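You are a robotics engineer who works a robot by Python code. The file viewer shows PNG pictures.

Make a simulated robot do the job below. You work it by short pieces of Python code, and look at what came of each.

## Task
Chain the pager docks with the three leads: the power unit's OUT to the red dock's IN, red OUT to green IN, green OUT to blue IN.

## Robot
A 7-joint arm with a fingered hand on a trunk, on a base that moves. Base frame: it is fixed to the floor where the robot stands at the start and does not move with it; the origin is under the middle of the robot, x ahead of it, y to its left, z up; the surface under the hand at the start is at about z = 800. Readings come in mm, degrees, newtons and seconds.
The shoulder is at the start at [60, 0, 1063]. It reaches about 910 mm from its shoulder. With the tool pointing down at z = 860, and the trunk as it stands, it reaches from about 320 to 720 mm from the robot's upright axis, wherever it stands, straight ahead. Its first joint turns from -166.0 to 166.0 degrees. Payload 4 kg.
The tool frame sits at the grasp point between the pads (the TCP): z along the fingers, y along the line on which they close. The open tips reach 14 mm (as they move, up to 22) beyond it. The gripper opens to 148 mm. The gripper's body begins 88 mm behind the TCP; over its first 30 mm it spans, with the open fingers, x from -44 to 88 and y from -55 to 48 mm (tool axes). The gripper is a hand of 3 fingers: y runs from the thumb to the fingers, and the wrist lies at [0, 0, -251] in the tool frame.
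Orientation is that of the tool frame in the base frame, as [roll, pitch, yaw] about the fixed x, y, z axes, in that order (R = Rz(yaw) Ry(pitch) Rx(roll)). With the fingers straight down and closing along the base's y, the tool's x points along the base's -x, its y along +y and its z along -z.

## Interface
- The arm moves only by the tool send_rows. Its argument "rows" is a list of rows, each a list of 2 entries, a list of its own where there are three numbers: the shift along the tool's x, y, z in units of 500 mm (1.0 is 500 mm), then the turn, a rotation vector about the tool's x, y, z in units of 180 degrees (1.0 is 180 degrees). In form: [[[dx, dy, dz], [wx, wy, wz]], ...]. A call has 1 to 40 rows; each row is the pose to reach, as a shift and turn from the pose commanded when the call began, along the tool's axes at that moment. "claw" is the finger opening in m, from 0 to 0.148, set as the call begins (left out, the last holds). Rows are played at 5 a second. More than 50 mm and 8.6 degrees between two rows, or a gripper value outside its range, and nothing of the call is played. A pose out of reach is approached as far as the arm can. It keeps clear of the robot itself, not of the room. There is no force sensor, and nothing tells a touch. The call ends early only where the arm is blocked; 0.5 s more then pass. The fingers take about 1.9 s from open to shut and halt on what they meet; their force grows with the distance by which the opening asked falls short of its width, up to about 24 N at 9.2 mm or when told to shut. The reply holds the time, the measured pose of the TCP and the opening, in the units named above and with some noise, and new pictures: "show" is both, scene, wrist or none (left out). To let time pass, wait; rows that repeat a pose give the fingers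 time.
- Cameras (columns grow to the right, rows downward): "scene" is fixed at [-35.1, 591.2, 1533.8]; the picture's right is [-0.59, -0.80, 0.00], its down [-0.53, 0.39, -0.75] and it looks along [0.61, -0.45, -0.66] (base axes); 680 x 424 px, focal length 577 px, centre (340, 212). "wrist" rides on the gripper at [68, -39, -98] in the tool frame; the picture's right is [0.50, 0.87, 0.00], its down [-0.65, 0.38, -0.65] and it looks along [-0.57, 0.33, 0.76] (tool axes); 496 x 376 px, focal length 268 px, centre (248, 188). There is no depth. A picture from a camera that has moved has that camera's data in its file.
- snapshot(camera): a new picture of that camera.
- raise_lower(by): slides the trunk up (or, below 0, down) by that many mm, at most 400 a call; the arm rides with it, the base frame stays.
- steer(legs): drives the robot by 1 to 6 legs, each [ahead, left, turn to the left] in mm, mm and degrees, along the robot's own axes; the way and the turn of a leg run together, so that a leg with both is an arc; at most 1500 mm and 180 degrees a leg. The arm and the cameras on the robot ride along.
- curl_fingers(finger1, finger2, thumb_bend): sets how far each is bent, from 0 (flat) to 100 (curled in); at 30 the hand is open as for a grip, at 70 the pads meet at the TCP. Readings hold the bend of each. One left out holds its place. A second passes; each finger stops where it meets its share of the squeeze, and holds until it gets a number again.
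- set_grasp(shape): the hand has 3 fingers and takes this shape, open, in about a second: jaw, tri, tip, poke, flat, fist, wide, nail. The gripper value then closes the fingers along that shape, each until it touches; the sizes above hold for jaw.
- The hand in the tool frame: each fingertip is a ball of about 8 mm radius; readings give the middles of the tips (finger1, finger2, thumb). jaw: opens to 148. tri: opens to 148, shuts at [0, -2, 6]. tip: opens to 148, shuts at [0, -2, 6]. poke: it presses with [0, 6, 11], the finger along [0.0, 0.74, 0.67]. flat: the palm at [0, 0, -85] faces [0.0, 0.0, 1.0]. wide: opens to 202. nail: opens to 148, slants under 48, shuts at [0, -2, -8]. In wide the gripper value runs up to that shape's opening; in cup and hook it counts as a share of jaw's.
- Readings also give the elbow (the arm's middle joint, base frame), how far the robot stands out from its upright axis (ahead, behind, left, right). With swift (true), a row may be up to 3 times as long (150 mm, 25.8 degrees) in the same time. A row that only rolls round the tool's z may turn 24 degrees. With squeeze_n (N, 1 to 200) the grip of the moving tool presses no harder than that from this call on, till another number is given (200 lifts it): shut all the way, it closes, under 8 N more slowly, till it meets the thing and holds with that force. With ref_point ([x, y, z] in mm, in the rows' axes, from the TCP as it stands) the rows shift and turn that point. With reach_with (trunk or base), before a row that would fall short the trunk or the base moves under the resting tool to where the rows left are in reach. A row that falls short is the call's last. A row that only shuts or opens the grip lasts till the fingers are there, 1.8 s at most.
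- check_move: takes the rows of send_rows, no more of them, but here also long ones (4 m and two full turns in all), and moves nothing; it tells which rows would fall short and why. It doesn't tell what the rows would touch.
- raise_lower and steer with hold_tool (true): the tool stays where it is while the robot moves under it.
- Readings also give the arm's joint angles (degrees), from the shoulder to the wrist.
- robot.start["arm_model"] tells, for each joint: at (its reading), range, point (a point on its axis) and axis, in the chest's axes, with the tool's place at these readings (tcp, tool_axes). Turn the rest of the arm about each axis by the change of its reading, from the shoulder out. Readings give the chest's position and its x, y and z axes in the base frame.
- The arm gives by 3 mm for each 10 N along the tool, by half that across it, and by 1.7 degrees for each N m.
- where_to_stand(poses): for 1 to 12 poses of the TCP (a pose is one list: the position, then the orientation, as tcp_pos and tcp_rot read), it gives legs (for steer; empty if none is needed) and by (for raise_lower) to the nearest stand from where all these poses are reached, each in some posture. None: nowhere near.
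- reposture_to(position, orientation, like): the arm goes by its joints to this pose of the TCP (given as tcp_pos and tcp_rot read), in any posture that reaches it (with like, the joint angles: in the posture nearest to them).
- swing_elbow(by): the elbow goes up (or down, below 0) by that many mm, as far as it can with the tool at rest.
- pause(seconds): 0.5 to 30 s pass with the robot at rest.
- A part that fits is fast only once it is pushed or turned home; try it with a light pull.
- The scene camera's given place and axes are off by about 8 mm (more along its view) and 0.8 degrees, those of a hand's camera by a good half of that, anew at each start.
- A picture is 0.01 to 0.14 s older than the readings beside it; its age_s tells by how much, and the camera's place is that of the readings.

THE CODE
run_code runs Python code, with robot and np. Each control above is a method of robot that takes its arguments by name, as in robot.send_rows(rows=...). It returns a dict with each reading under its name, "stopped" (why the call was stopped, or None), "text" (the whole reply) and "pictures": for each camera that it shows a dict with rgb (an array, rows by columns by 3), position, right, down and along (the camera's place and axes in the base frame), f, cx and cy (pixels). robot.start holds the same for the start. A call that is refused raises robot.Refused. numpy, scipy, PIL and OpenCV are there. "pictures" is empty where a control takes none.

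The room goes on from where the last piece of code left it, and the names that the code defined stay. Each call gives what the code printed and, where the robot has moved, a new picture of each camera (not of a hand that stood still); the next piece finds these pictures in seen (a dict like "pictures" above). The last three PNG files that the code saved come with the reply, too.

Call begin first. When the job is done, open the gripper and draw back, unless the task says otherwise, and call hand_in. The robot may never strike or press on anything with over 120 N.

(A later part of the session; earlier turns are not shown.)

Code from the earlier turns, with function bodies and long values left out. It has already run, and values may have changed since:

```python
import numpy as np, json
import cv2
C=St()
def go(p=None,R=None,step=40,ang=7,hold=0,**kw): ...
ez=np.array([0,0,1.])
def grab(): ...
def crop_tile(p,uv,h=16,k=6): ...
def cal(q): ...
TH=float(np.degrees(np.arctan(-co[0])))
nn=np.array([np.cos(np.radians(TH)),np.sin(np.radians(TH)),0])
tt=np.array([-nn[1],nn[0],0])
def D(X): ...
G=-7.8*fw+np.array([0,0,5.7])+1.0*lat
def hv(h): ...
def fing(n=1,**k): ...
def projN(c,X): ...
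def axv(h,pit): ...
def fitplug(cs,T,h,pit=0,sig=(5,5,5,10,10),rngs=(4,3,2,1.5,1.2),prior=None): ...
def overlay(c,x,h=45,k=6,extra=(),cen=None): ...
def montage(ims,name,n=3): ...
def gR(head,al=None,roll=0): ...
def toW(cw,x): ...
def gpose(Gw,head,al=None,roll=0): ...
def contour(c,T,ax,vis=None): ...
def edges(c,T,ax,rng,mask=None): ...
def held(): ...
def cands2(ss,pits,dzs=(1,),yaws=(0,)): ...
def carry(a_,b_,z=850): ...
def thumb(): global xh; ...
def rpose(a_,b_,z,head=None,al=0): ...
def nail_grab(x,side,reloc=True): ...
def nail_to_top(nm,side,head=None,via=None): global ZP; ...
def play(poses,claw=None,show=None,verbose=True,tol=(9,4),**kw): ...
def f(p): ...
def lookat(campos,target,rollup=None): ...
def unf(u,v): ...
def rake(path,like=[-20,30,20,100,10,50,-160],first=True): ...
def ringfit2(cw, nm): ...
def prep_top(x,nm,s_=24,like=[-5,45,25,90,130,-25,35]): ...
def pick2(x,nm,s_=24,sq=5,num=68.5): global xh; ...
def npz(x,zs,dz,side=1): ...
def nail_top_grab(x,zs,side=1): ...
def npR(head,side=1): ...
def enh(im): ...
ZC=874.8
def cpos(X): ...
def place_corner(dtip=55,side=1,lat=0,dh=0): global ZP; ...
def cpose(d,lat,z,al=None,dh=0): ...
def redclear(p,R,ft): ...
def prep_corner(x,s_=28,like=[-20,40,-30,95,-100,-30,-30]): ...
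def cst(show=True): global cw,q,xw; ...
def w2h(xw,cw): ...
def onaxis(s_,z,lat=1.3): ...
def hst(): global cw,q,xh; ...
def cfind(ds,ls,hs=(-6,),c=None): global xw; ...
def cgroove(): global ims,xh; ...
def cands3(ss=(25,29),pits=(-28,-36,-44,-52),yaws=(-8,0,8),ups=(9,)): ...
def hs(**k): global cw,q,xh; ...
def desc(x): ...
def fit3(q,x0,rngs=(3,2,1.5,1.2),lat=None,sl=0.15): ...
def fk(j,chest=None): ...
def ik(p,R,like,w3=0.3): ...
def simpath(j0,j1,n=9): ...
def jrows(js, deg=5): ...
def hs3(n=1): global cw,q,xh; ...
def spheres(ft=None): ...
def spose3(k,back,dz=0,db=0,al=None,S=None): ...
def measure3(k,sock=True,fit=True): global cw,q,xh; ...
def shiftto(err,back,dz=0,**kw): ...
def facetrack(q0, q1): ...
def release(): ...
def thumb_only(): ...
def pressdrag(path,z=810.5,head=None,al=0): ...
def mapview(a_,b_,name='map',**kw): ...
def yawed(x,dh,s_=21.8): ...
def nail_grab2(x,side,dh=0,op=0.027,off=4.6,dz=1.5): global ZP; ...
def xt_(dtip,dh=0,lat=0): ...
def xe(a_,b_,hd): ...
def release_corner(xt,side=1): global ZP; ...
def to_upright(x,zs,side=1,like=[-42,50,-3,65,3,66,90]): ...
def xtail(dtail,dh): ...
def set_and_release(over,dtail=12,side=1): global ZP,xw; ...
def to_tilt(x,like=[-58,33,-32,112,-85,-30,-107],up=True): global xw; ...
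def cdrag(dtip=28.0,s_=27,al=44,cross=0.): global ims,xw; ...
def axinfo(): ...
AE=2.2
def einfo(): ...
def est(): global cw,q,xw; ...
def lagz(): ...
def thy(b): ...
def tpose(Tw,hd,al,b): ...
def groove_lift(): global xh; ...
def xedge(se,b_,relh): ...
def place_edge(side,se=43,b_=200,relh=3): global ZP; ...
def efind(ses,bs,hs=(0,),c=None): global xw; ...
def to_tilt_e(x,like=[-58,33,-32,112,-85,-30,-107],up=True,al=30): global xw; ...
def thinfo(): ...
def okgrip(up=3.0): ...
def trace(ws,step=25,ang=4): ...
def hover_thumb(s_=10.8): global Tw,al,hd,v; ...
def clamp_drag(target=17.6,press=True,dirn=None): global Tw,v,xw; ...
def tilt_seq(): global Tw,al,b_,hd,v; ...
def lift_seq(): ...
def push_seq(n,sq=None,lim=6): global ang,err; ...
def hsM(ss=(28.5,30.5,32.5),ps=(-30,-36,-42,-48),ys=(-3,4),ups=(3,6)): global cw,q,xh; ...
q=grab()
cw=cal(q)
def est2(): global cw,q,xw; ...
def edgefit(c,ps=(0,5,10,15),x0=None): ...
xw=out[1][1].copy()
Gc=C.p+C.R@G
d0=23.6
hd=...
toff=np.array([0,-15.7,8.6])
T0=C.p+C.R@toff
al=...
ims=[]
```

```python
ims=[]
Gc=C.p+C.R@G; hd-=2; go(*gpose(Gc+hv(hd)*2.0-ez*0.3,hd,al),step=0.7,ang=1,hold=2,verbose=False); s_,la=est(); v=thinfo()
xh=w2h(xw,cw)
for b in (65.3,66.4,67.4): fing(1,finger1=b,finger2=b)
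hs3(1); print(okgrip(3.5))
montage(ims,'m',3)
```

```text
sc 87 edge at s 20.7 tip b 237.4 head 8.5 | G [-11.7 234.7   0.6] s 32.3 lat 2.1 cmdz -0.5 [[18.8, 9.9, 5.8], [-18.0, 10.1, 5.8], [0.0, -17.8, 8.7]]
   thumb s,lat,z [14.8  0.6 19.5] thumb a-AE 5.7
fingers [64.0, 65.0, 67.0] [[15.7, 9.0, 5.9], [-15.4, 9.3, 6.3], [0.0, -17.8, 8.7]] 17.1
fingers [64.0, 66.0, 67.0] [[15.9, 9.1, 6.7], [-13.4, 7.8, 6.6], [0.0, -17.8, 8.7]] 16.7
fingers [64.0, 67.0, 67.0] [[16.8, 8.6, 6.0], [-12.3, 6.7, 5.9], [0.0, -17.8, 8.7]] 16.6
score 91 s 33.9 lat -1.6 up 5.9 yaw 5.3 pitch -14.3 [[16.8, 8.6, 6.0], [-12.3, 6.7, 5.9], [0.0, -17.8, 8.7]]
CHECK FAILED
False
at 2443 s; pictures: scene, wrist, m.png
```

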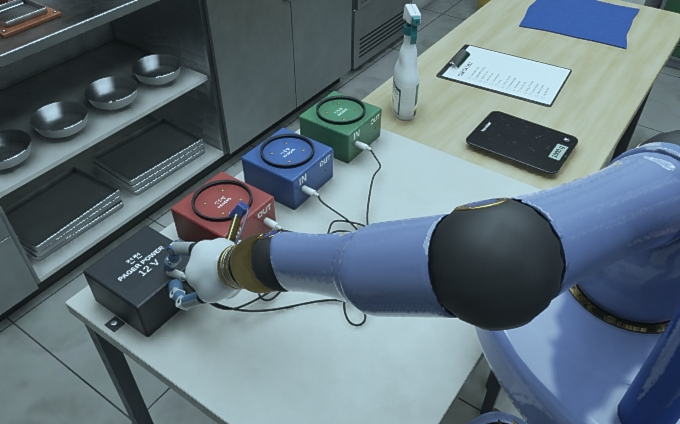

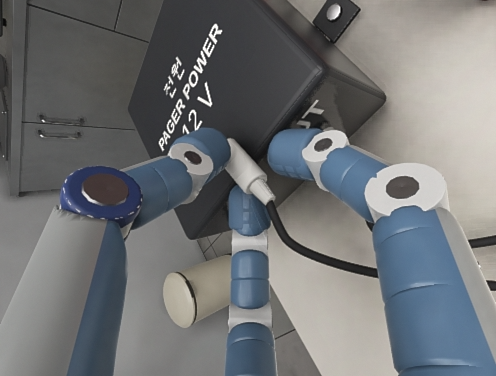

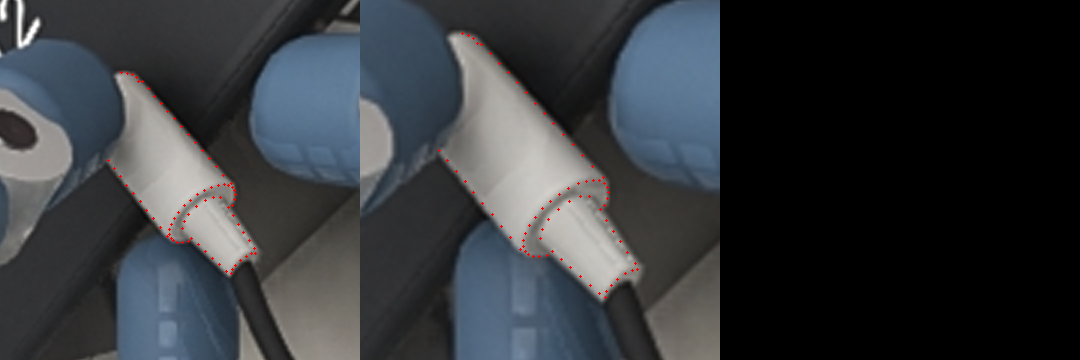

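```python
ims=[]
Gc=C.p+C.R@G; hd-=2; go(*gpose(Gc-nn*1.3,hd,al),step=0.7,ang=1,hold=2,verbose=False)
fing(2,finger1=67.4,finger2=67.4); s_,la=est(); v=thinfo(); xh=w2h(xw,cw); hs3(1)
montage(ims,'m',3)
```

```text
fingers [67.0, 67.0, 67.0] [[10.9, 6.8, 6.4], [-11.7, 6.7, 6.9], [0.1, -20.2, 8.5]] 14.0
sc 84 edge at s 20.0 tip b 238.0 head 5.6 | G [-14.6 236.   -0.7] s 34.5 lat 1.4 cmdz -0.5 [[10.9, 6.8, 6.4], [-11.7, 6.7, 6.9], [-0.2, -19.1, 9.4]]
   thumb s,lat,z [15.5  0.3 18.8] thumb a-AE 4.4
score 82 s 35.6 lat -0.3 up 5.6 yaw 2.8 pitch -13.8 [[10.9, 6.8, 6.4], [-11.7, 6.7, 6.9], [-0.2, -19.1, 9.4]]
at 2447 s; pictures: scene, wrist, m.png
```

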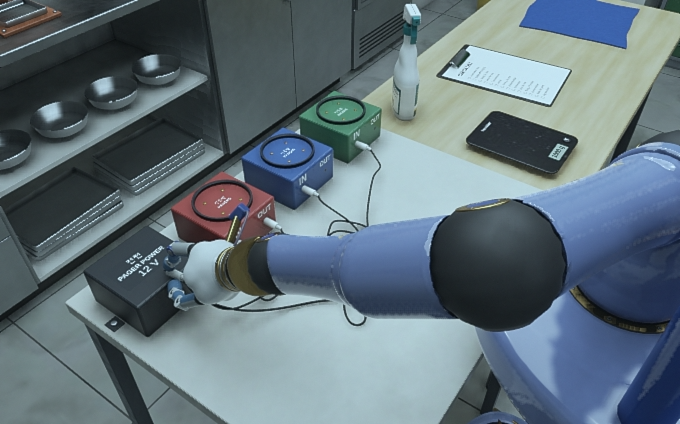

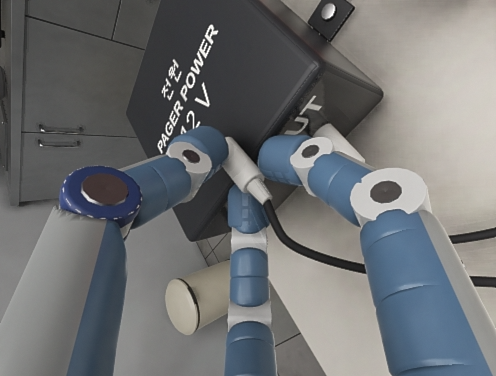

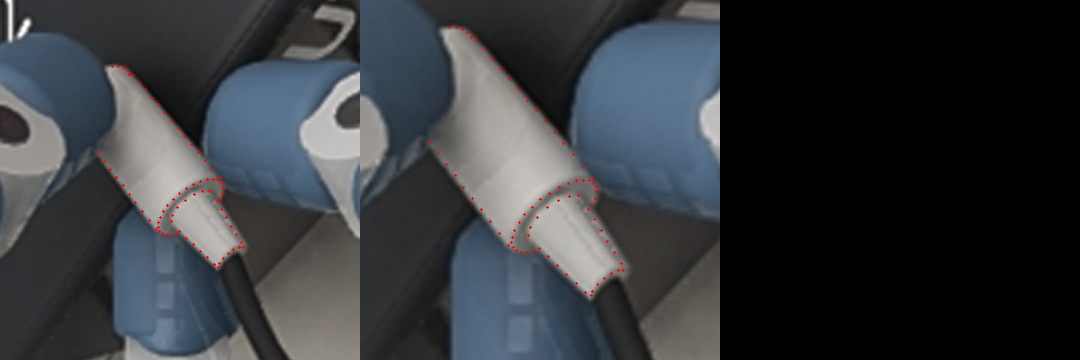

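```python
ims=[]
fing(1,finger1=66.7,finger2=66.7)
go(C.p+nn*1.3,step=0.7,hold=2,verbose=False); hs3(1); print(D(cw['tp']+cw['tR']@G)-[AE,0,ZC])
go(hold=0,verbose=False,squeeze_n=3); fing(1,thumb_bend=65.8); hs3(2); print(D(cw['tp']+cw['tR']@G)-[AE,0,ZC])
montage(ims,'m',3)
```

```text
fingers [66.0, 66.0, 67.0] [[14.0, 7.1, 5.6], [-13.0, 7.9, 6.2], [-0.2, -19.1, 9.4]] 15.1
score 84 s 34.9 lat -0.6 up 5.7 yaw 4.4 pitch -13.9 [[13.2, 7.5, 5.8], [-13.0, 7.9, 6.2], [-0.2, -19.1, 9.4]]
[-12.57 235.5   -0.64]
fingers [67.0, 66.0, 65.0] [[12.8, 7.4, 5.1], [-13.0, 7.9, 6.2], [0.9, -22.0, 9.3]] 17.8
score 87 s 34.2 lat -0.7 up 6.1 yaw 6.9 pitch -7.9 [[12.8, 7.4, 5.1], [-13.0, 7.9, 6.2], [0.5, -23.3, 9.1]]
[-12.91 233.8   -2.22]
at 2452 s; pictures: scene, wrist, m.png
```

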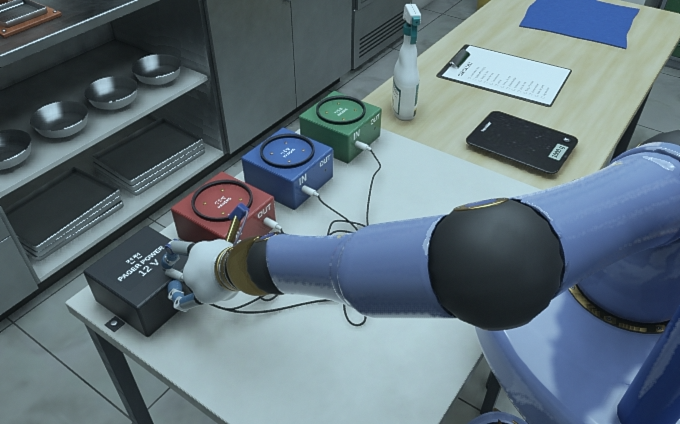

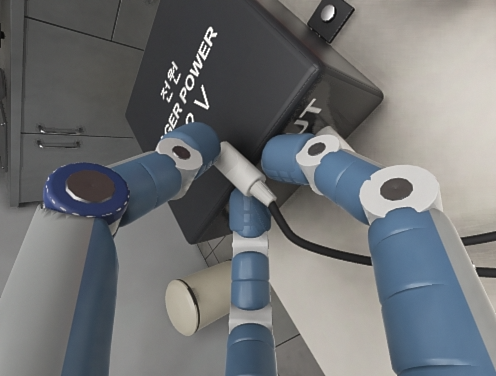

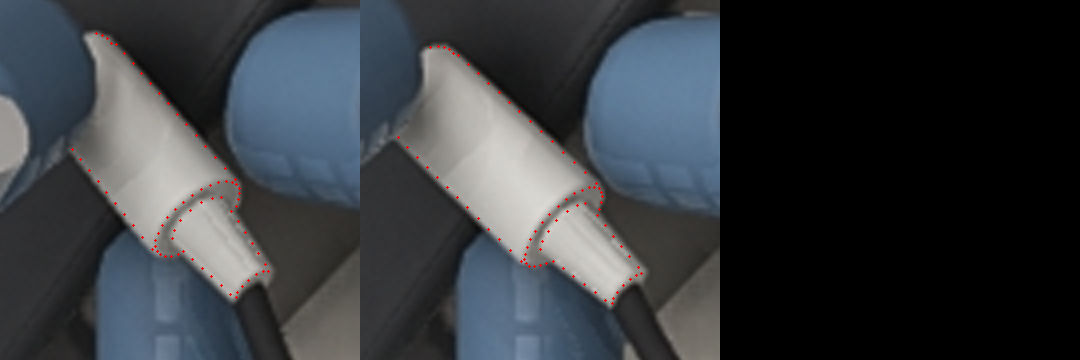

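```python
ims=[]
def both():
    hs3(1); T,ax=toW(cw,xh); T=D(T); print('   edge s %.1f, tip z %.1f, head %.1f, pitch %.1f'%((T[0]-AE)/(ax@nn),T[2]-ZC,np.degrees(np.arctan2(ax@tt,ax@nn)),np.degrees(np.arcsin(ax[2]))),'G',np.round(D(cw['tp']+cw['tR']@G)-[AE,0,ZC],1))
go(hold=0,verbose=False,squeeze_n=4); fing(1,finger1=67.6,finger2=67.6); both()
go(C.p+ez*1.3-hv(hd)*1.5,step=0.7,hold=1,verbose=False); both()
go(C.p-hv(hd)*2.3,step=0.7,hold=2,verbose=False); both()
montage(ims,'m',3)
```

```text
fingers [67.0, 67.0, 65.0] [[13.2, 8.5, 6.1], [-12.0, 7.0, 6.6], [0.5, -23.3, 9.1]] 18.5
score 83 s 35.0 lat -1.0 up 5.2 yaw 8.8 pitch -6.8 [[13.2, 8.5, 6.1], [-12.0, 7.0, 6.6], [0.5, -23.3, 9.1]]
   edge s 20.8, tip z 8.2, head 10.2, pitch 8.6 G [-13.2 233.6  -2.2]
score 83 s 35.4 lat -1.0 up 4.5 yaw 9.2 pitch -6.7 [[13.2, 8.5, 6.1], [-12.0, 7.0, 6.6], [0.5, -23.3, 9.1]]
   edge s 22.2, tip z 10.2, head 10.7, pitch 8.7 G [-12.4 234.8   0.3]
score 85 s 35.8 lat -0.9 up 4.6 yaw 10.7 pitch -6.7 [[12.7, 7.4, 6.1], [-12.0, 7.0, 6.6], [0.5, -23.3, 9.1]]
   edge s 20.2, tip z 9.4, head 12.1, pitch 8.6 G [-14.6 234.3  -0.5]
at 2456 s; pictures: scene, wrist, m.png
```

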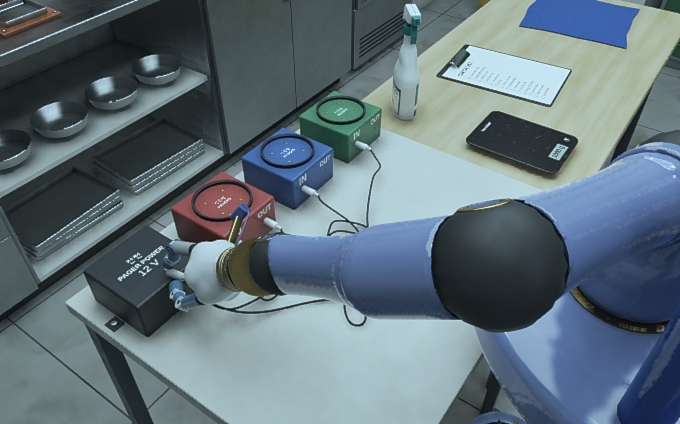

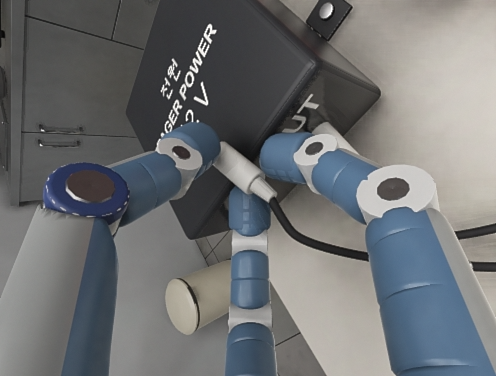

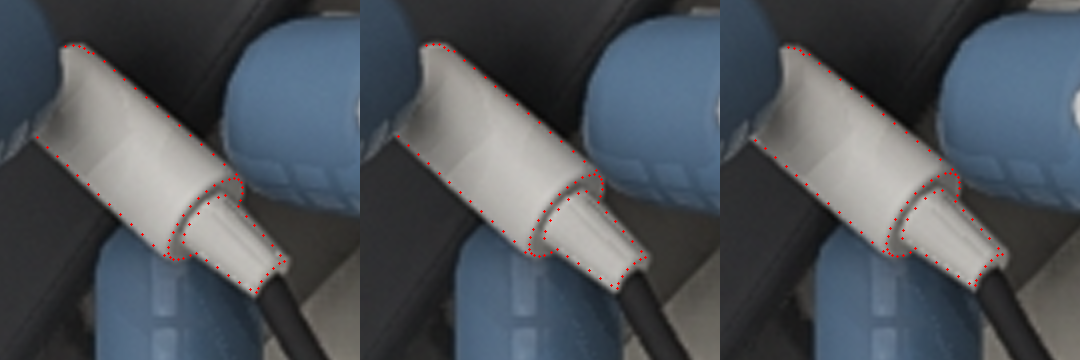

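```python
ims=[]
for dh,db in ((3.2,1.8),(3.2,2.0)):
    Gc=C.p+C.R@G; hd+=dh; go(*gpose(Gc-hv(hd)*db,hd,al),step=0.7,ang=1.1,hold=2,verbose=False); xh[3]-=1; both()
    if desc(xh)[0]>37.3 or desc(xh)[2]<3: print('STOP'); break
print(hd-TH); montage(ims,'m',3)
```

```text
score 83 s 35.8 lat -0.9 up 4.5 yaw 10.0 pitch -6.1 [[12.7, 7.4, 6.1], [-12.0, 7.0, 6.6], [0.5, -23.3, 9.1]]
   edge s 17.4, tip z 8.9, head 14.5, pitch 9.0 G [-17.1 235.6  -1.3]
score 85 s 35.8 lat -0.9 up 4.6 yaw 9.4 pitch -6.4 [[12.7, 7.4, 6.1], [-12.0, 7.0, 6.6], [0.5, -23.3, 9.1]]
   edge s 15.2, tip z 9.7, head 17.2, pitch 8.8 G [-19.  233.9  -0.4]
7.899999999999995
at 2459 s; pictures: scene, wrist, m.png
```

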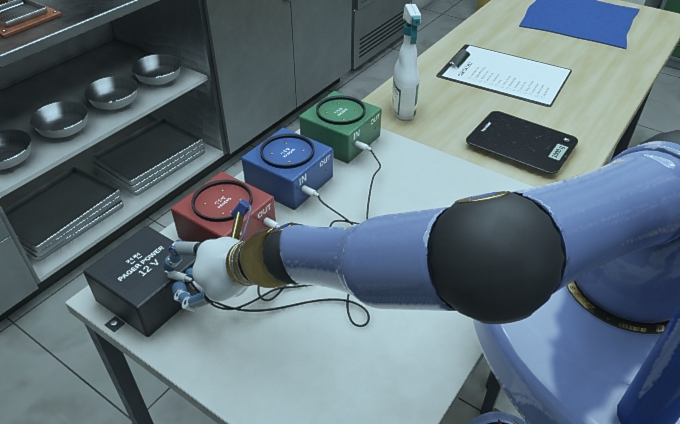

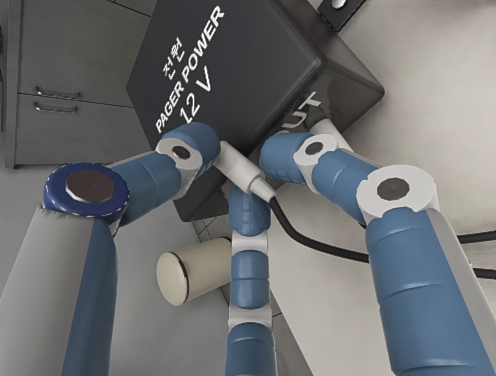

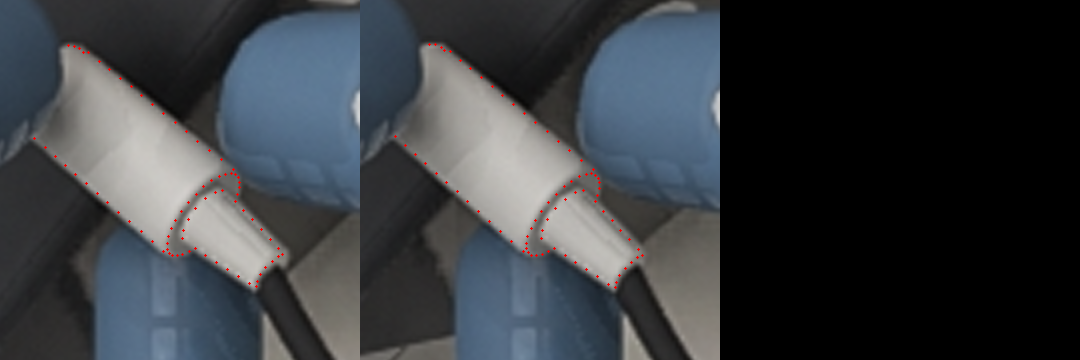

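```python
ims=[]
Gc=C.p+C.R@G
for hd_,al,dz,df in ((3,49.5,0.4,0.3),(-1.5,45.5,0.8,0.6)):
    hd=TH+hd_; go(*gpose(Gc+ez*dz+nn*df,hd,al),step=0.7,ang=1.3,hold=2,verbose=False); both()
    if desc(xh)[0]>37.3 or desc(xh)[2]<3: print('STOP'); break
montage(ims,'m',3)
```

```text
score 78 s 35.8 lat -0.9 up 4.7 yaw 10.4 pitch -6.1 [[12.7, 7.4, 6.1], [-12.0, 7.0, 6.6], [0.5, -23.3, 9.1]]
   edge s 16.7, tip z 7.6, head 13.6, pitch 5.5 G [-18.1 234.5  -0.5]
score 70 s 39.2 lat -0.8 up 0.5 yaw 12.5 pitch 14.6 [[12.7, 7.4, 6.1], [-12.0, 7.0, 6.6], [0.5, -23.3, 9.1]]
   edge s 19.0, tip z 16.4, head 11.6, pitch 22.2 G [-18.2 234.5   1.1]
STOP
at 2463 s; pictures: scene, wrist, m.png
```

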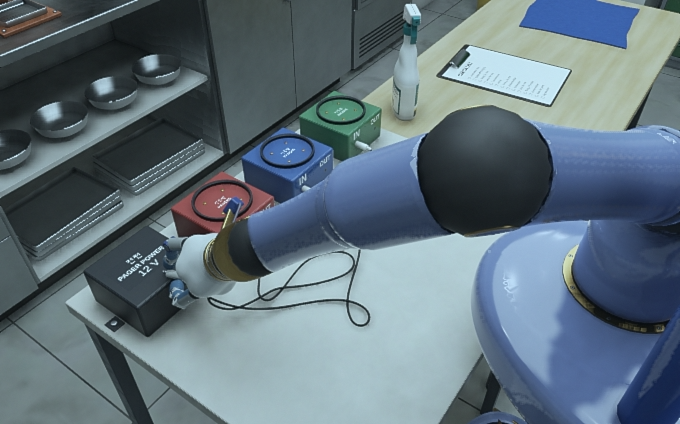

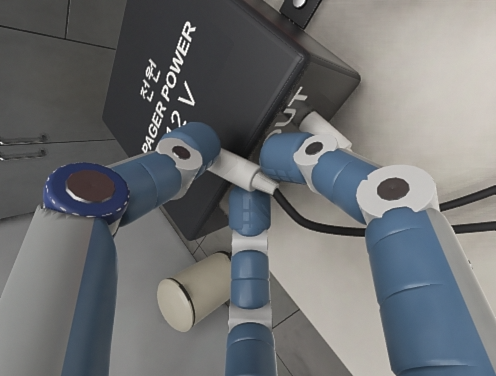

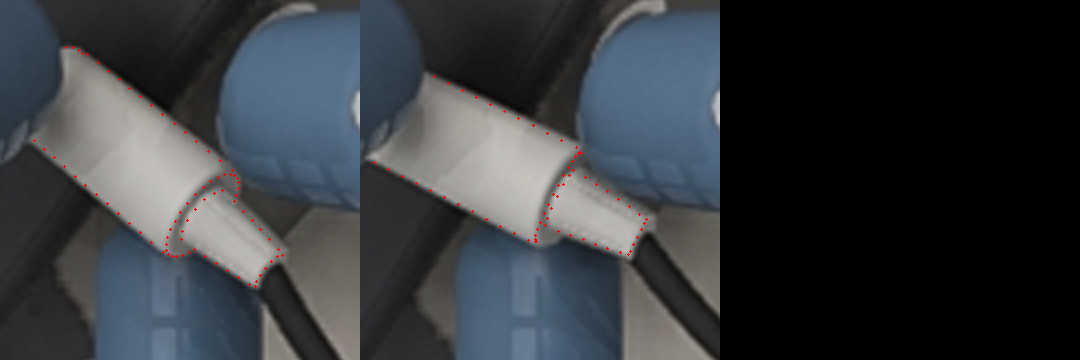

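```python
q=grab(); cw=cal(q); res=[]; Gm=cw['tp']+cw['tR']@G
for h_ in (10,18,26,34):
    for p_ in (0,10,20):
        for z_ in (2,5):
            ax=axv(TH+h_,p_); R0=Gm+hv(hd)*2.0; R0[2]=ZC+z_; T0_=R0+ax*35.5
            y,e=fitplug([cw],T0_,TH+h_,p_,sig=(4,4,3,10,10),rngs=(5,4,3,2,1.5,1.2))
            tgt,n2,w,vis,L=edges(cw,y[:3],axv(*y[3:]),1.2); r_=((projN(cw,contour(cw,y[:3],axv(*y[3:]),vis)[0])-tgt)*n2).sum(1); res.append(((w*np.exp(-r_**2/0.5)*((L=='rear')*2+1)).sum(),y))
res.sort(key=lambda r:-r[0])
for sc,y in res[:6]: print(round(sc),'tip',np.round(D(y[:3])-[AE,0,ZC],1),'rim',np.round(D(y[:3]-axv(*y[3:])*35.5)-[AE,0,ZC],1),np.round([y[3]-TH,y[4]],1))
for f_ in q['r']['fingertips']: print(np.round(D(cw['tp']+cw['tR']@np.array(f_))-[AE,0,ZC],1))
montage([overlay(cw,res[0][1],h=50,k=7,cen=(240,175)),np.ascontiguousarray(crop_tile(cw,np.array([240,175]),50,7))],'m',2)
```

```text
89 tip [ 15.8 242.1  12.7] rim [-17.5 231.1   7.2] [18.4  8.9]
88 tip [ 15.7 242.6  11.9] rim [-17.5 231.1   7.1] [19.1  7.7]
88 tip [ 15.8 242.6  11.8] rim [-17.5 231.1   7.1] [19.1  7.7]
88 tip [ 15.9 242.3  12.5] rim [-17.4 231.2   7.1] [18.5  8.9]
88 tip [ 15.9 242.3  12.5] rim [-17.3 231.2   7. ] [18.4  9. ]
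88 tip [ 15.9 242.3  12.6] rim [-17.4 231.2   7. ] [18.4  9. ]
[-18.  221.8   1. ]
[-16.7 246.5   1. ]
[  5.9 233.4  21. ]
at 2463 s; pictures: scene, wrist, m.png
```

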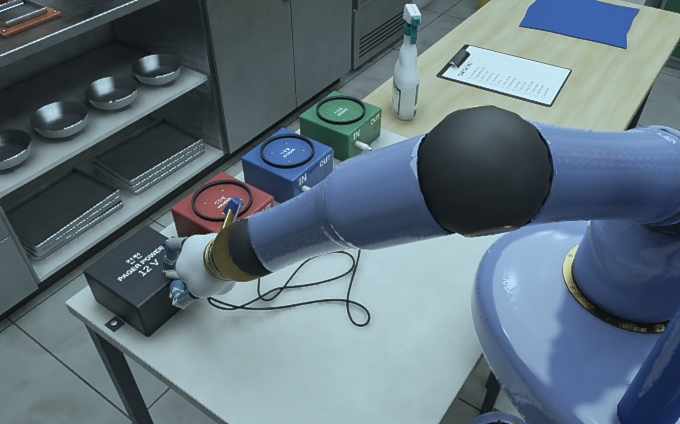

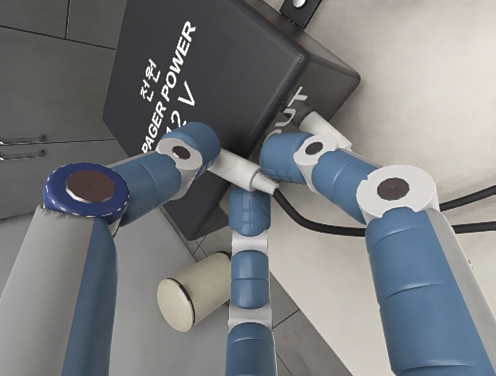

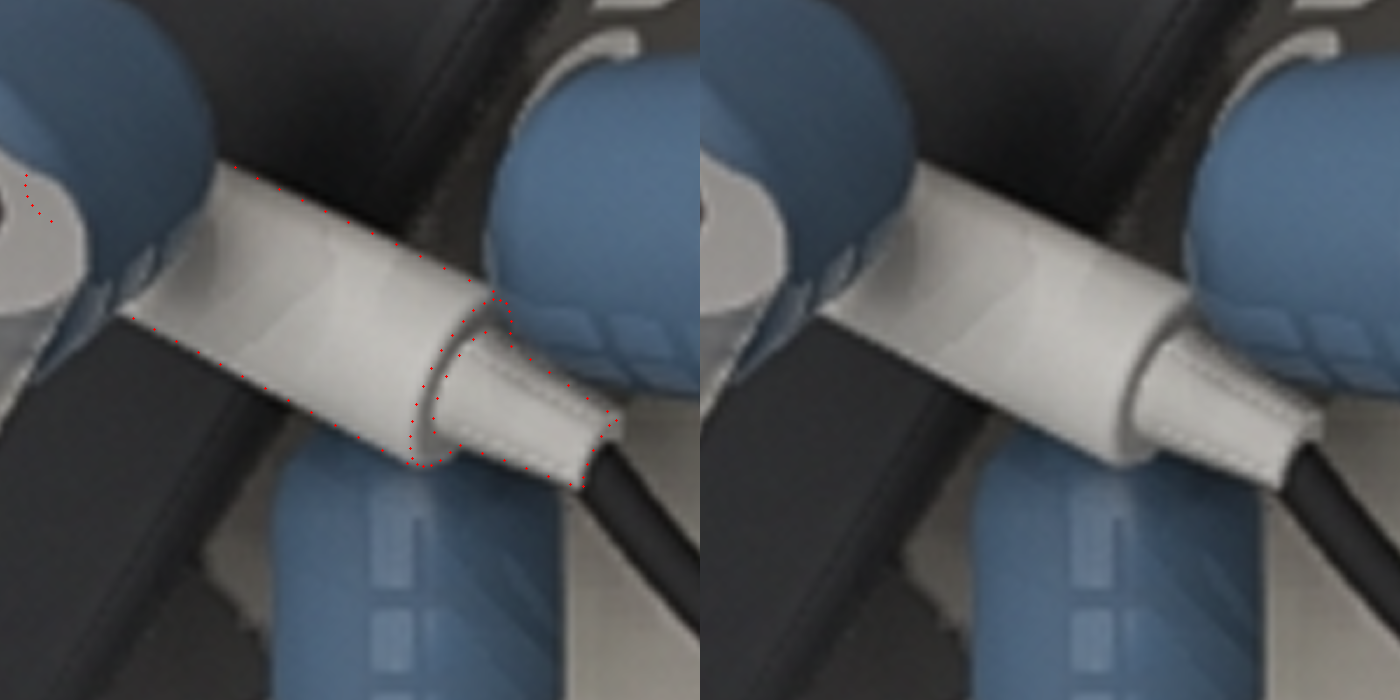

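```python
ims=[]
def zs(): 
    q=grab(); ims.append(cv2.resize(q['rgb'][115:235,185:305],(360,360),interpolation=cv2.INTER_CUBIC)); print(q['r']['fingertips'],np.round(D(cal(q)['tp']+cal(q)['tR']@G)-[AE,0,ZC],1))
go(hold=0,verbose=False,squeeze_n=4); fing(1,finger1=68.6,finger2=68.0); zs()
go(C.p+nn*3+ez*1.5,step=0.8,hold=1,verbose=False); fing(1,finger1=69.3,finger2=68.6); zs()
montage(ims,'m',3)
```

```text
fingers [67.0, 67.0, 65.0] [[11.7, 8.5, 7.2], [-11.0, 7.3, 5.9], [0.5, -23.3, 9.1]] 18.0
[[10.0, 4.8, 4.9], [-9.4, 5.4, 4.7], [0.5, -23.3, 9.1]] [-18.2 234.5   1.1]
fingers [69.0, 68.0, 65.0] [[8.5, 5.1, 5.6], [-10.8, 5.7, 6.1], [0.5, -23.3, 9.1]] 15.2
[[8.5, 5.1, 5.6], [-10.8, 5.7, 6.1], [0.5, -23.3, 9.1]] [-15.2 235.    1.5]
at 2468 s; pictures: scene, wrist, m.png
```

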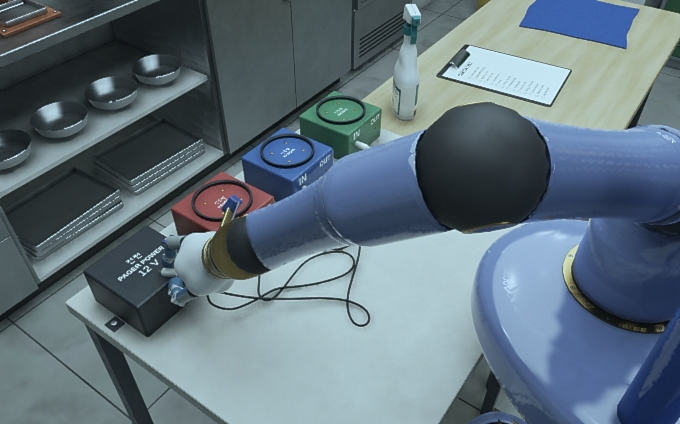

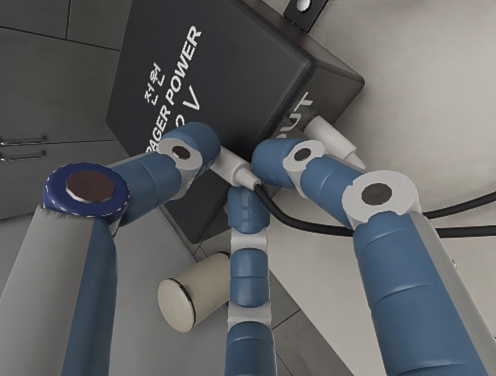

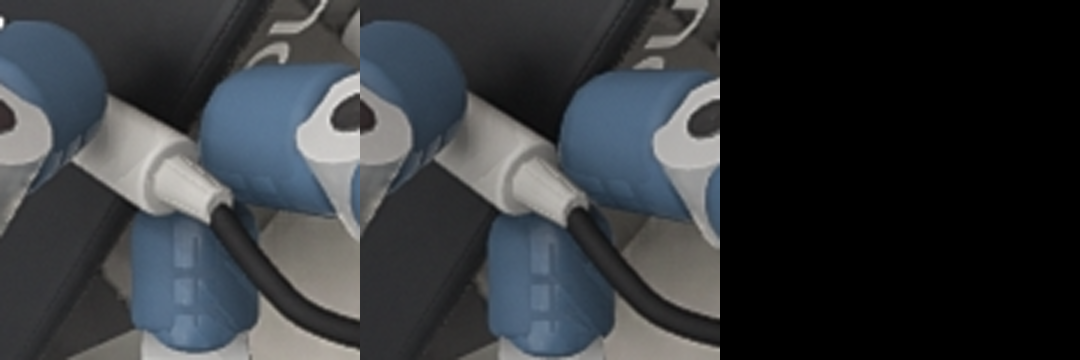

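```python
ims=[]
go(C.p+nn*1+ez*5,step=1,hold=1,verbose=False); zs()
go(C.p+nn*5+ez*4.5,step=1,hold=1,verbose=False); zs()
go(C.p+nn*12,step=1.5,hold=1,verbose=False); zs()
montage(ims,'m',3)
```

```text
[[8.5, 5.1, 5.6], [-10.8, 5.7, 6.1], [0.5, -23.3, 9.1]] [-14.1 234.8   8.2]
[[8.5, 5.1, 5.6], [-10.8, 5.7, 6.1], [0.5, -23.3, 9.1]] [ -9.5 233.7  12. ]
[[8.5, 5.1, 5.6], [-10.8, 5.7, 6.1], [0.5, -23.3, 9.1]] [  3.  234.   12.4]
at 2474 s; pictures: scene, wrist, m.png
```

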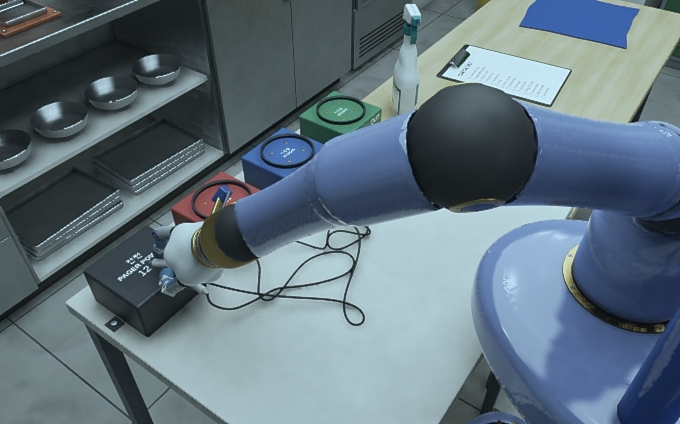

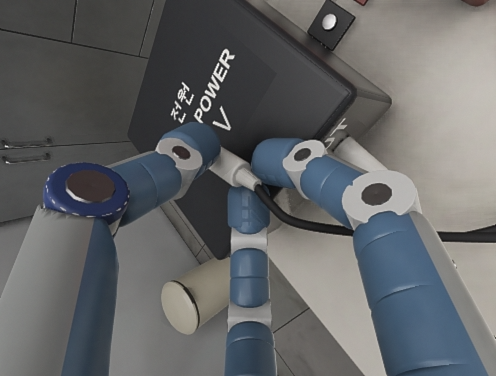

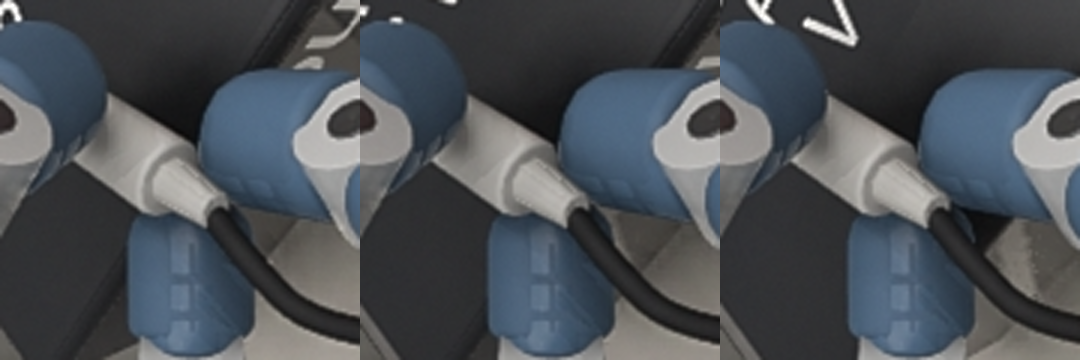

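```python
ims=[]
Gc=C.p+C.R@G; hd=TH-10; al=40
go(*gpose(Gc+nn*6-tt*24+ez*1,hd,al),step=2,ang=1.5,hold=2,verbose=False); zs()
Gc=C.p+C.R@G; Gc[2]=ZC+10.3; go(*gpose(Gc,hd,al),step=1,hold=1,verbose=False)
fing(1,finger1=67.5,finger2=67.5); zs(); fing(1,finger1=65.5,finger2=65.5); zs()
montage(ims,'m',3)
```

```text
[[8.5, 5.1, 5.6], [-10.8, 5.7, 6.1], [0.5, -23.3, 9.1]] [  9.  211.   13.1]
fingers [67.0, 67.0, 65.0] [[11.1, 7.1, 5.2], [-11.9, 6.5, 6.3], [0.5, -23.3, 9.1]] 17.4
[[11.1, 7.1, 5.2], [-11.9, 6.5, 6.3], [0.5, -23.3, 9.1]] [  8.9 211.1   8.5]
fingers [65.0, 66.0, 65.0] [[15.1, 8.0, 6.1], [-14.2, 7.9, 6.4], [0.5, -23.3, 9.1]] 20.1
[[15.1, 8.0, 6.1], [-14.6, 8.5, 5.9], [0.5, -23.3, 9.1]] [  9.1 211.1  10.6]
at 2481 s; pictures: scene, wrist, m.png
```

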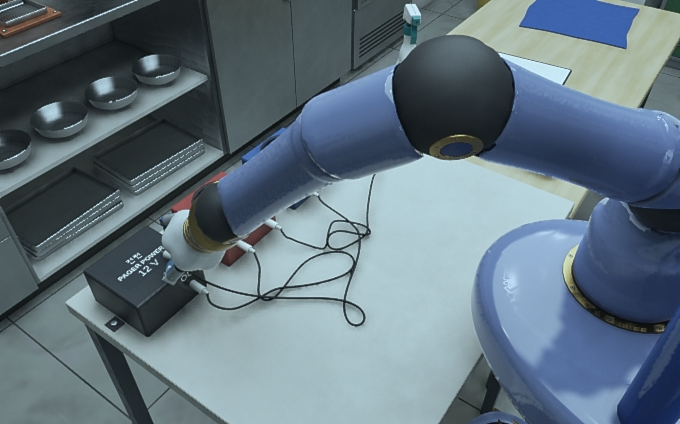

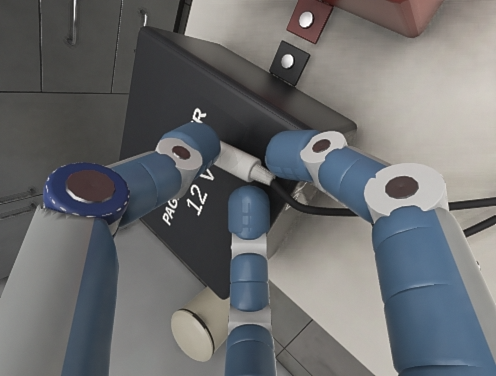

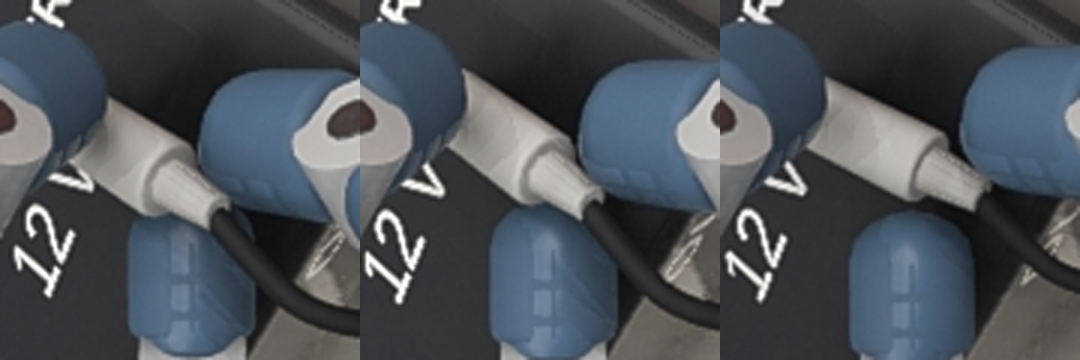

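```python
ims=[]
fing(1,finger1=63.3,finger2=63.3); go(C.p+ez*8,step=1.5,hold=1,verbose=False); zs()
fing(2,thumb_bend=55); go(C.p+ez*4,step=2,hold=1,verbose=False)
c=efind((45,49,53),(206,210,214),(0,8,16)); ims.append(overlay(c,xw,h=60,k=3,cen=(240,170)))
montage(ims,'m',3)
```

```text
fingers [64.0, 65.0, 65.0] [[16.4, 9.1, 5.0], [-15.7, 9.1, 5.2], [0.5, -23.3, 9.1]] 21.9
[[17.9, 10.8, 5.8], [-17.9, 9.3, 5.2], [-0.1, -16.2, 5.9]] [  9.3 209.7  18. ]
fingers [63.0, 63.0, 61.0] [[17.9, 10.8, 5.8], [-17.9, 9.3, 5.2], [-0.7, -26.3, 6.4]] 24.9
score 94 [ 52.9 217.2  10.2]
at 2488 s; pictures: scene, wrist, m.png
```

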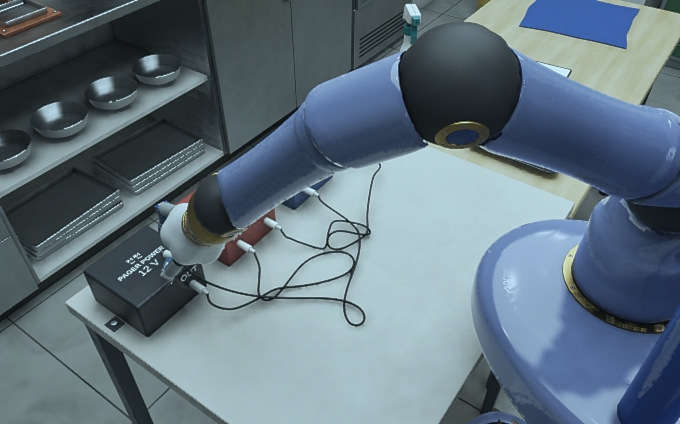

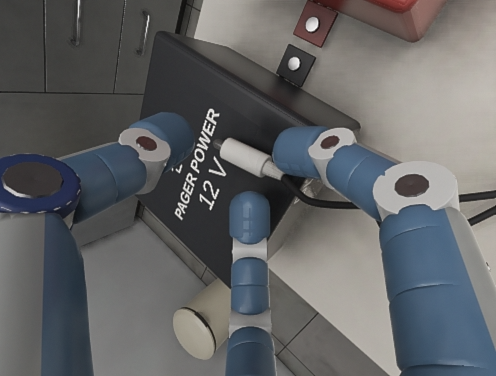

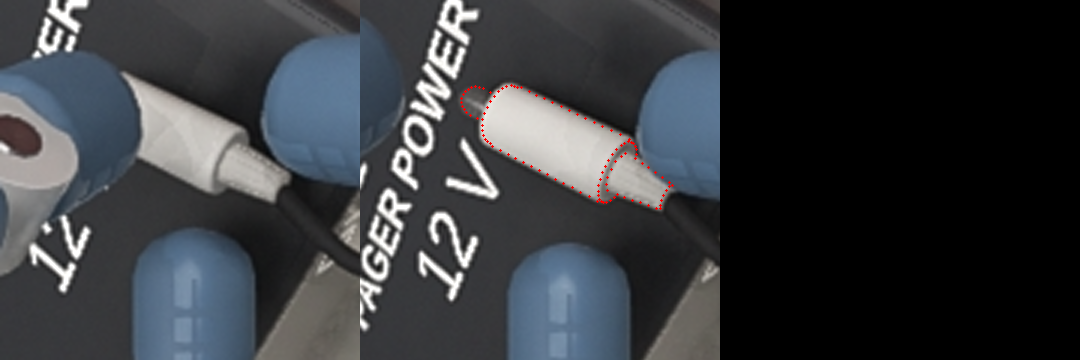

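```python
ims=[]; hd=TH+9; al=26
go(hold=0,verbose=False,squeeze_n=4); fing(2,thumb_bend=55,finger1=63.5,finger2=63.5)
go(*gpose(onaxis(28.3,22,.6),hd,al),step=3,ang=2.5,hold=1,verbose=False); est()
go(*gpose(onaxis(28.3,15,.6),hd,al),step=2,hold=2,verbose=False); s_,la=est()
Gc=C.p+C.R@G+hv(hd)*np.clip(s_-28.3,-2,2)*.8-hv(hd+90)*np.clip(la-1.3,-2,2)*.8
fing(1,finger1=64.6,finger2=64.6); Gc[2]=ZC+10.0
go(*gpose(Gc,hd,al),step=1.5,hold=2,verbose=False); est()
fing(1,finger1=66,finger2=66); fing(1,finger1=67.8,finger2=67.8); s_,la=est()
montage(ims,'m',4)
```

```text
fingers [63.0, 63.0, 56.0] [[17.9, 10.8, 5.8], [-17.9, 9.3, 5.2], [-0.7, -34.6, 6.1]] 34.0
sc 84 edge at s 52.4 tip b 217.0 head 10.8 | G [ 24.1 214.2  21.8] s 27.4 lat 2.4 cmdz 22.0 [[17.9, 10.8, 5.8], [-17.9, 9.3, 5.2], [-0.7, -34.6, 6.1]]
sc 106 edge at s 53.2 tip b 216.4 head 10.9 | G [ 23.7 213.1  13.4] s 28.6 lat 2.1 cmdz 15.0 [[17.9, 10.8, 5.8], [-17.9, 9.3, 5.2], [-0.7, -34.6, 6.1]]
fingers [64.0, 64.0, 56.0] [[16.7, 10.0, 6.4], [-17.0, 9.3, 6.4], [-0.7, -34.6, 6.1]] 32.8
sc 104 edge at s 52.4 tip b 216.9 head 10.8 | G [ 23.7 213.5  11.5] s 27.9 lat 1.8 cmdz 10.0 [[16.0, 9.0, 6.4], [-16.1, 10.2, 4.6], [-0.7, -34.6, 6.1]]
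fingers [67.0, 66.0, 56.0] [[13.3, 7.8, 5.2], [-14.5, 6.9, 5.3], [-0.7, -34.6, 6.1]] 29.8
fingers [67.0, 66.0, 56.0] [[12.1, 6.6, 6.0], [-13.3, 6.9, 6.4], [-0.7, -34.6, 6.1]] 28.5
sc 88 edge at s 53.6 tip b 219.3 head 13.4 | G [ 24.  213.6  10.7] s 28.8 lat 1.0 cmdz 10.0 [[12.1, 6.6, 6.0], [-13.3, 6.9, 6.4], [-0.7, -34.6, 6.1]]
at 2500 s; pictures: scene, wrist, m.png
```

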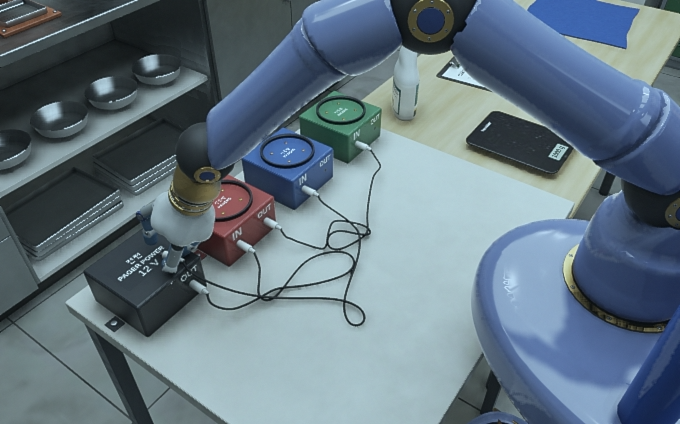

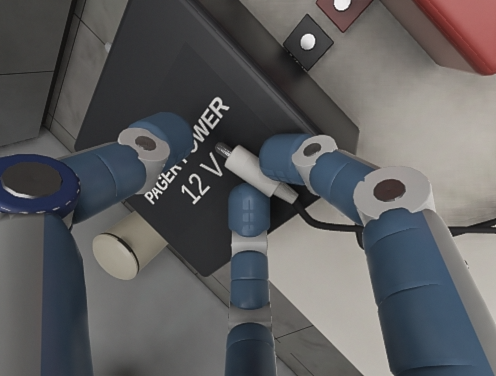

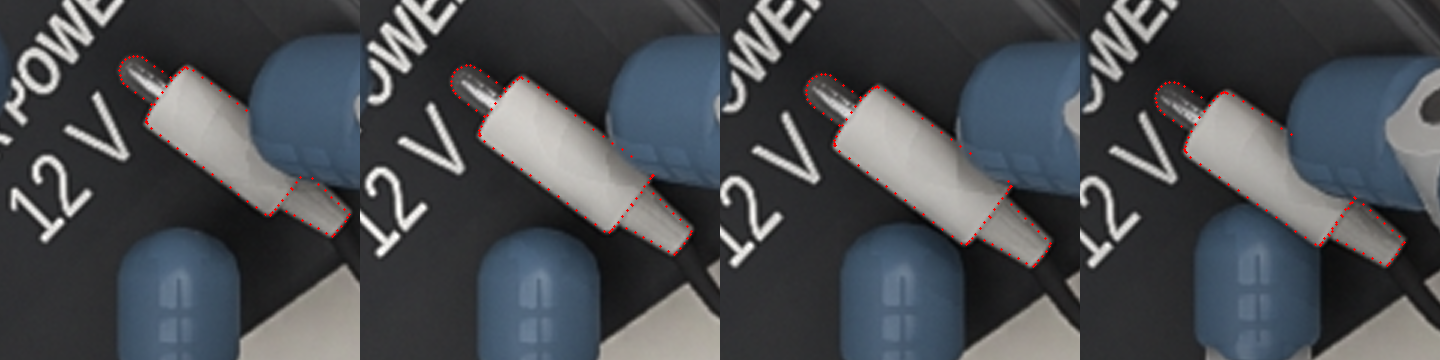

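```python
ims=[]
for i in range(3):
    mv=-nn*6.3-tt*4.5; hd-=1.2; Gc=C.p+C.R@G; go(*gpose(Gc+mv,hd,al),step=1.5,ang=1,hold=1,verbose=False); xw[:3]+=mv*.9; s_,la=est()
    if s_>31.5 or abs(la-1.3)>3: print('STOP'); break
print(hd-TH); montage(ims,'m',4)
```

```text
sc 85 edge at s 48.3 tip b 213.5 head 12.0 | G [ 18.7 208.6  10.6] s 28.9 lat 1.1 cmdz 10.0 [[12.1, 6.6, 6.0], [-13.3, 6.9, 6.4], [-0.7, -34.6, 6.1]]
sc 86 edge at s 42.1 tip b 208.7 head 9.4 | G [ 12.3 204.9  10.1] s 29.5 lat 1.0 cmdz 10.0 [[11.6, 6.5, 6.6], [-13.3, 6.9, 6.4], [-0.7, -34.6, 6.1]]
sc 91 edge at s 35.1 tip b 203.0 head 7.9 | G [  5.2 200.2   9.5] s 29.7 lat 1.3 cmdz 10.0 [[11.6, 6.5, 6.6], [-13.0, 5.5, 5.7], [-0.7, -34.6, 6.1]]
5.400000000000002
at 2505 s; pictures: scene, wrist, m.png
```

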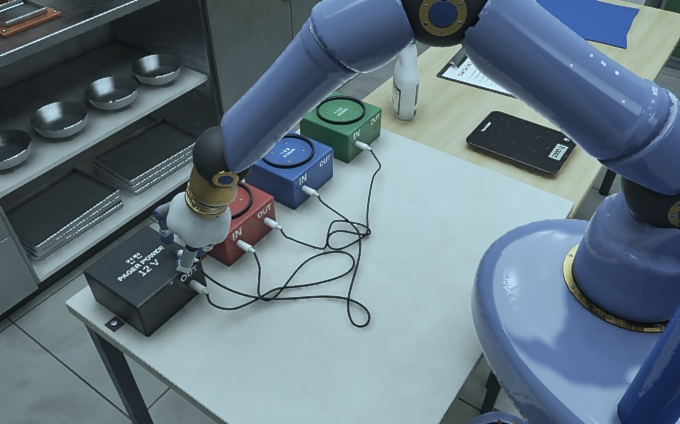

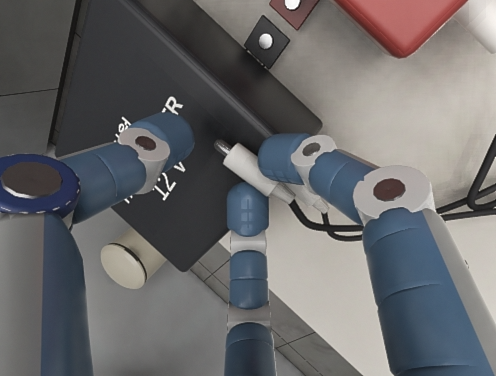

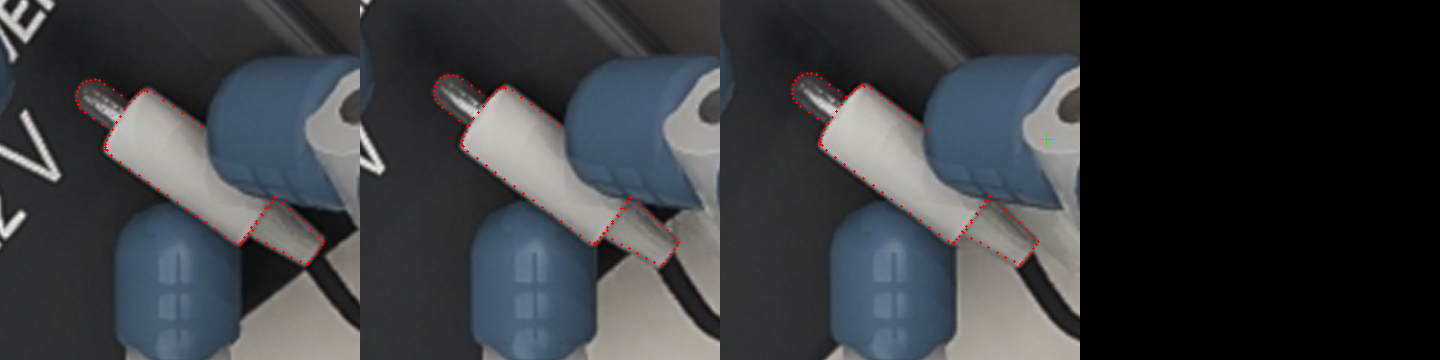

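```python
ims=[]
go(hold=0,verbose=False,squeeze_n=3); fing(2,thumb_bend=64.5); fing(1,thumb_bend=66.3); fing(1,thumb_bend=67.6); s_,la=est(); v=thinfo()
for i in range(2):
    if s_>31.5 or abs(la-1.3)>2.5 or abs(v[1]-1)>2.5: print('STOP'); break
    mv=-hv(hd)*4.5; go(C.p+mv,step=1.2,hold=1,verbose=False); xw[:3]+=mv*.9; s_,la=est(); v=thinfo()
montage(ims,'m',4)
```

```text
fingers [67.0, 67.0, 62.0] [[11.6, 6.5, 6.6], [-11.9, 6.2, 5.8], [-0.3, -25.3, 7.6]] 19.2
fingers [67.0, 67.0, 65.0] [[11.6, 6.5, 6.6], [-11.9, 6.2, 5.8], [0.7, -21.0, 6.6]] 14.7
fingers [67.0, 67.0, 66.0] [[11.6, 6.5, 6.6], [-13.4, 7.1, 6.0], [-1.1, -17.0, 7.4]] 11.0
sc 66 edge at s 35.1 tip b 202.9 head 8.0 | G [  5.3 200.2   9.8] s 29.5 lat 1.4 cmdz 10.0 [[11.6, 6.5, 6.6], [-13.4, 7.1, 6.0], [-1.1, -17.0, 7.4]]
   thumb s,lat,z [ 6.5  1.3 19.3] thumb a-AE 28.1
sc 57 edge at s 30.4 tip b 201.4 head 7.7 | G [  0.9 199.2   9.7] s 29.3 lat 1.8 cmdz 10.0 [[12.6, 7.0, 6.0], [-13.4, 7.1, 6.0], [0.1, -12.0, 5.3]]
   thumb s,lat,z [11.7  0.9 18.8] thumb a-AE 18.5
sc 58 edge at s 25.3 tip b 200.5 head 5.9 | G [ -4.4 198.6  10.9] s 29.6 lat 1.2 cmdz 10.0 [[12.6, 7.0, 6.0], [-13.4, 7.1, 6.0], [0.3, -15.0, 7.4]]
   thumb s,lat,z [ 8.4  0.6 19.4] thumb a-AE 16.7
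at 2513 s; pictures: scene, wrist, m.png
```

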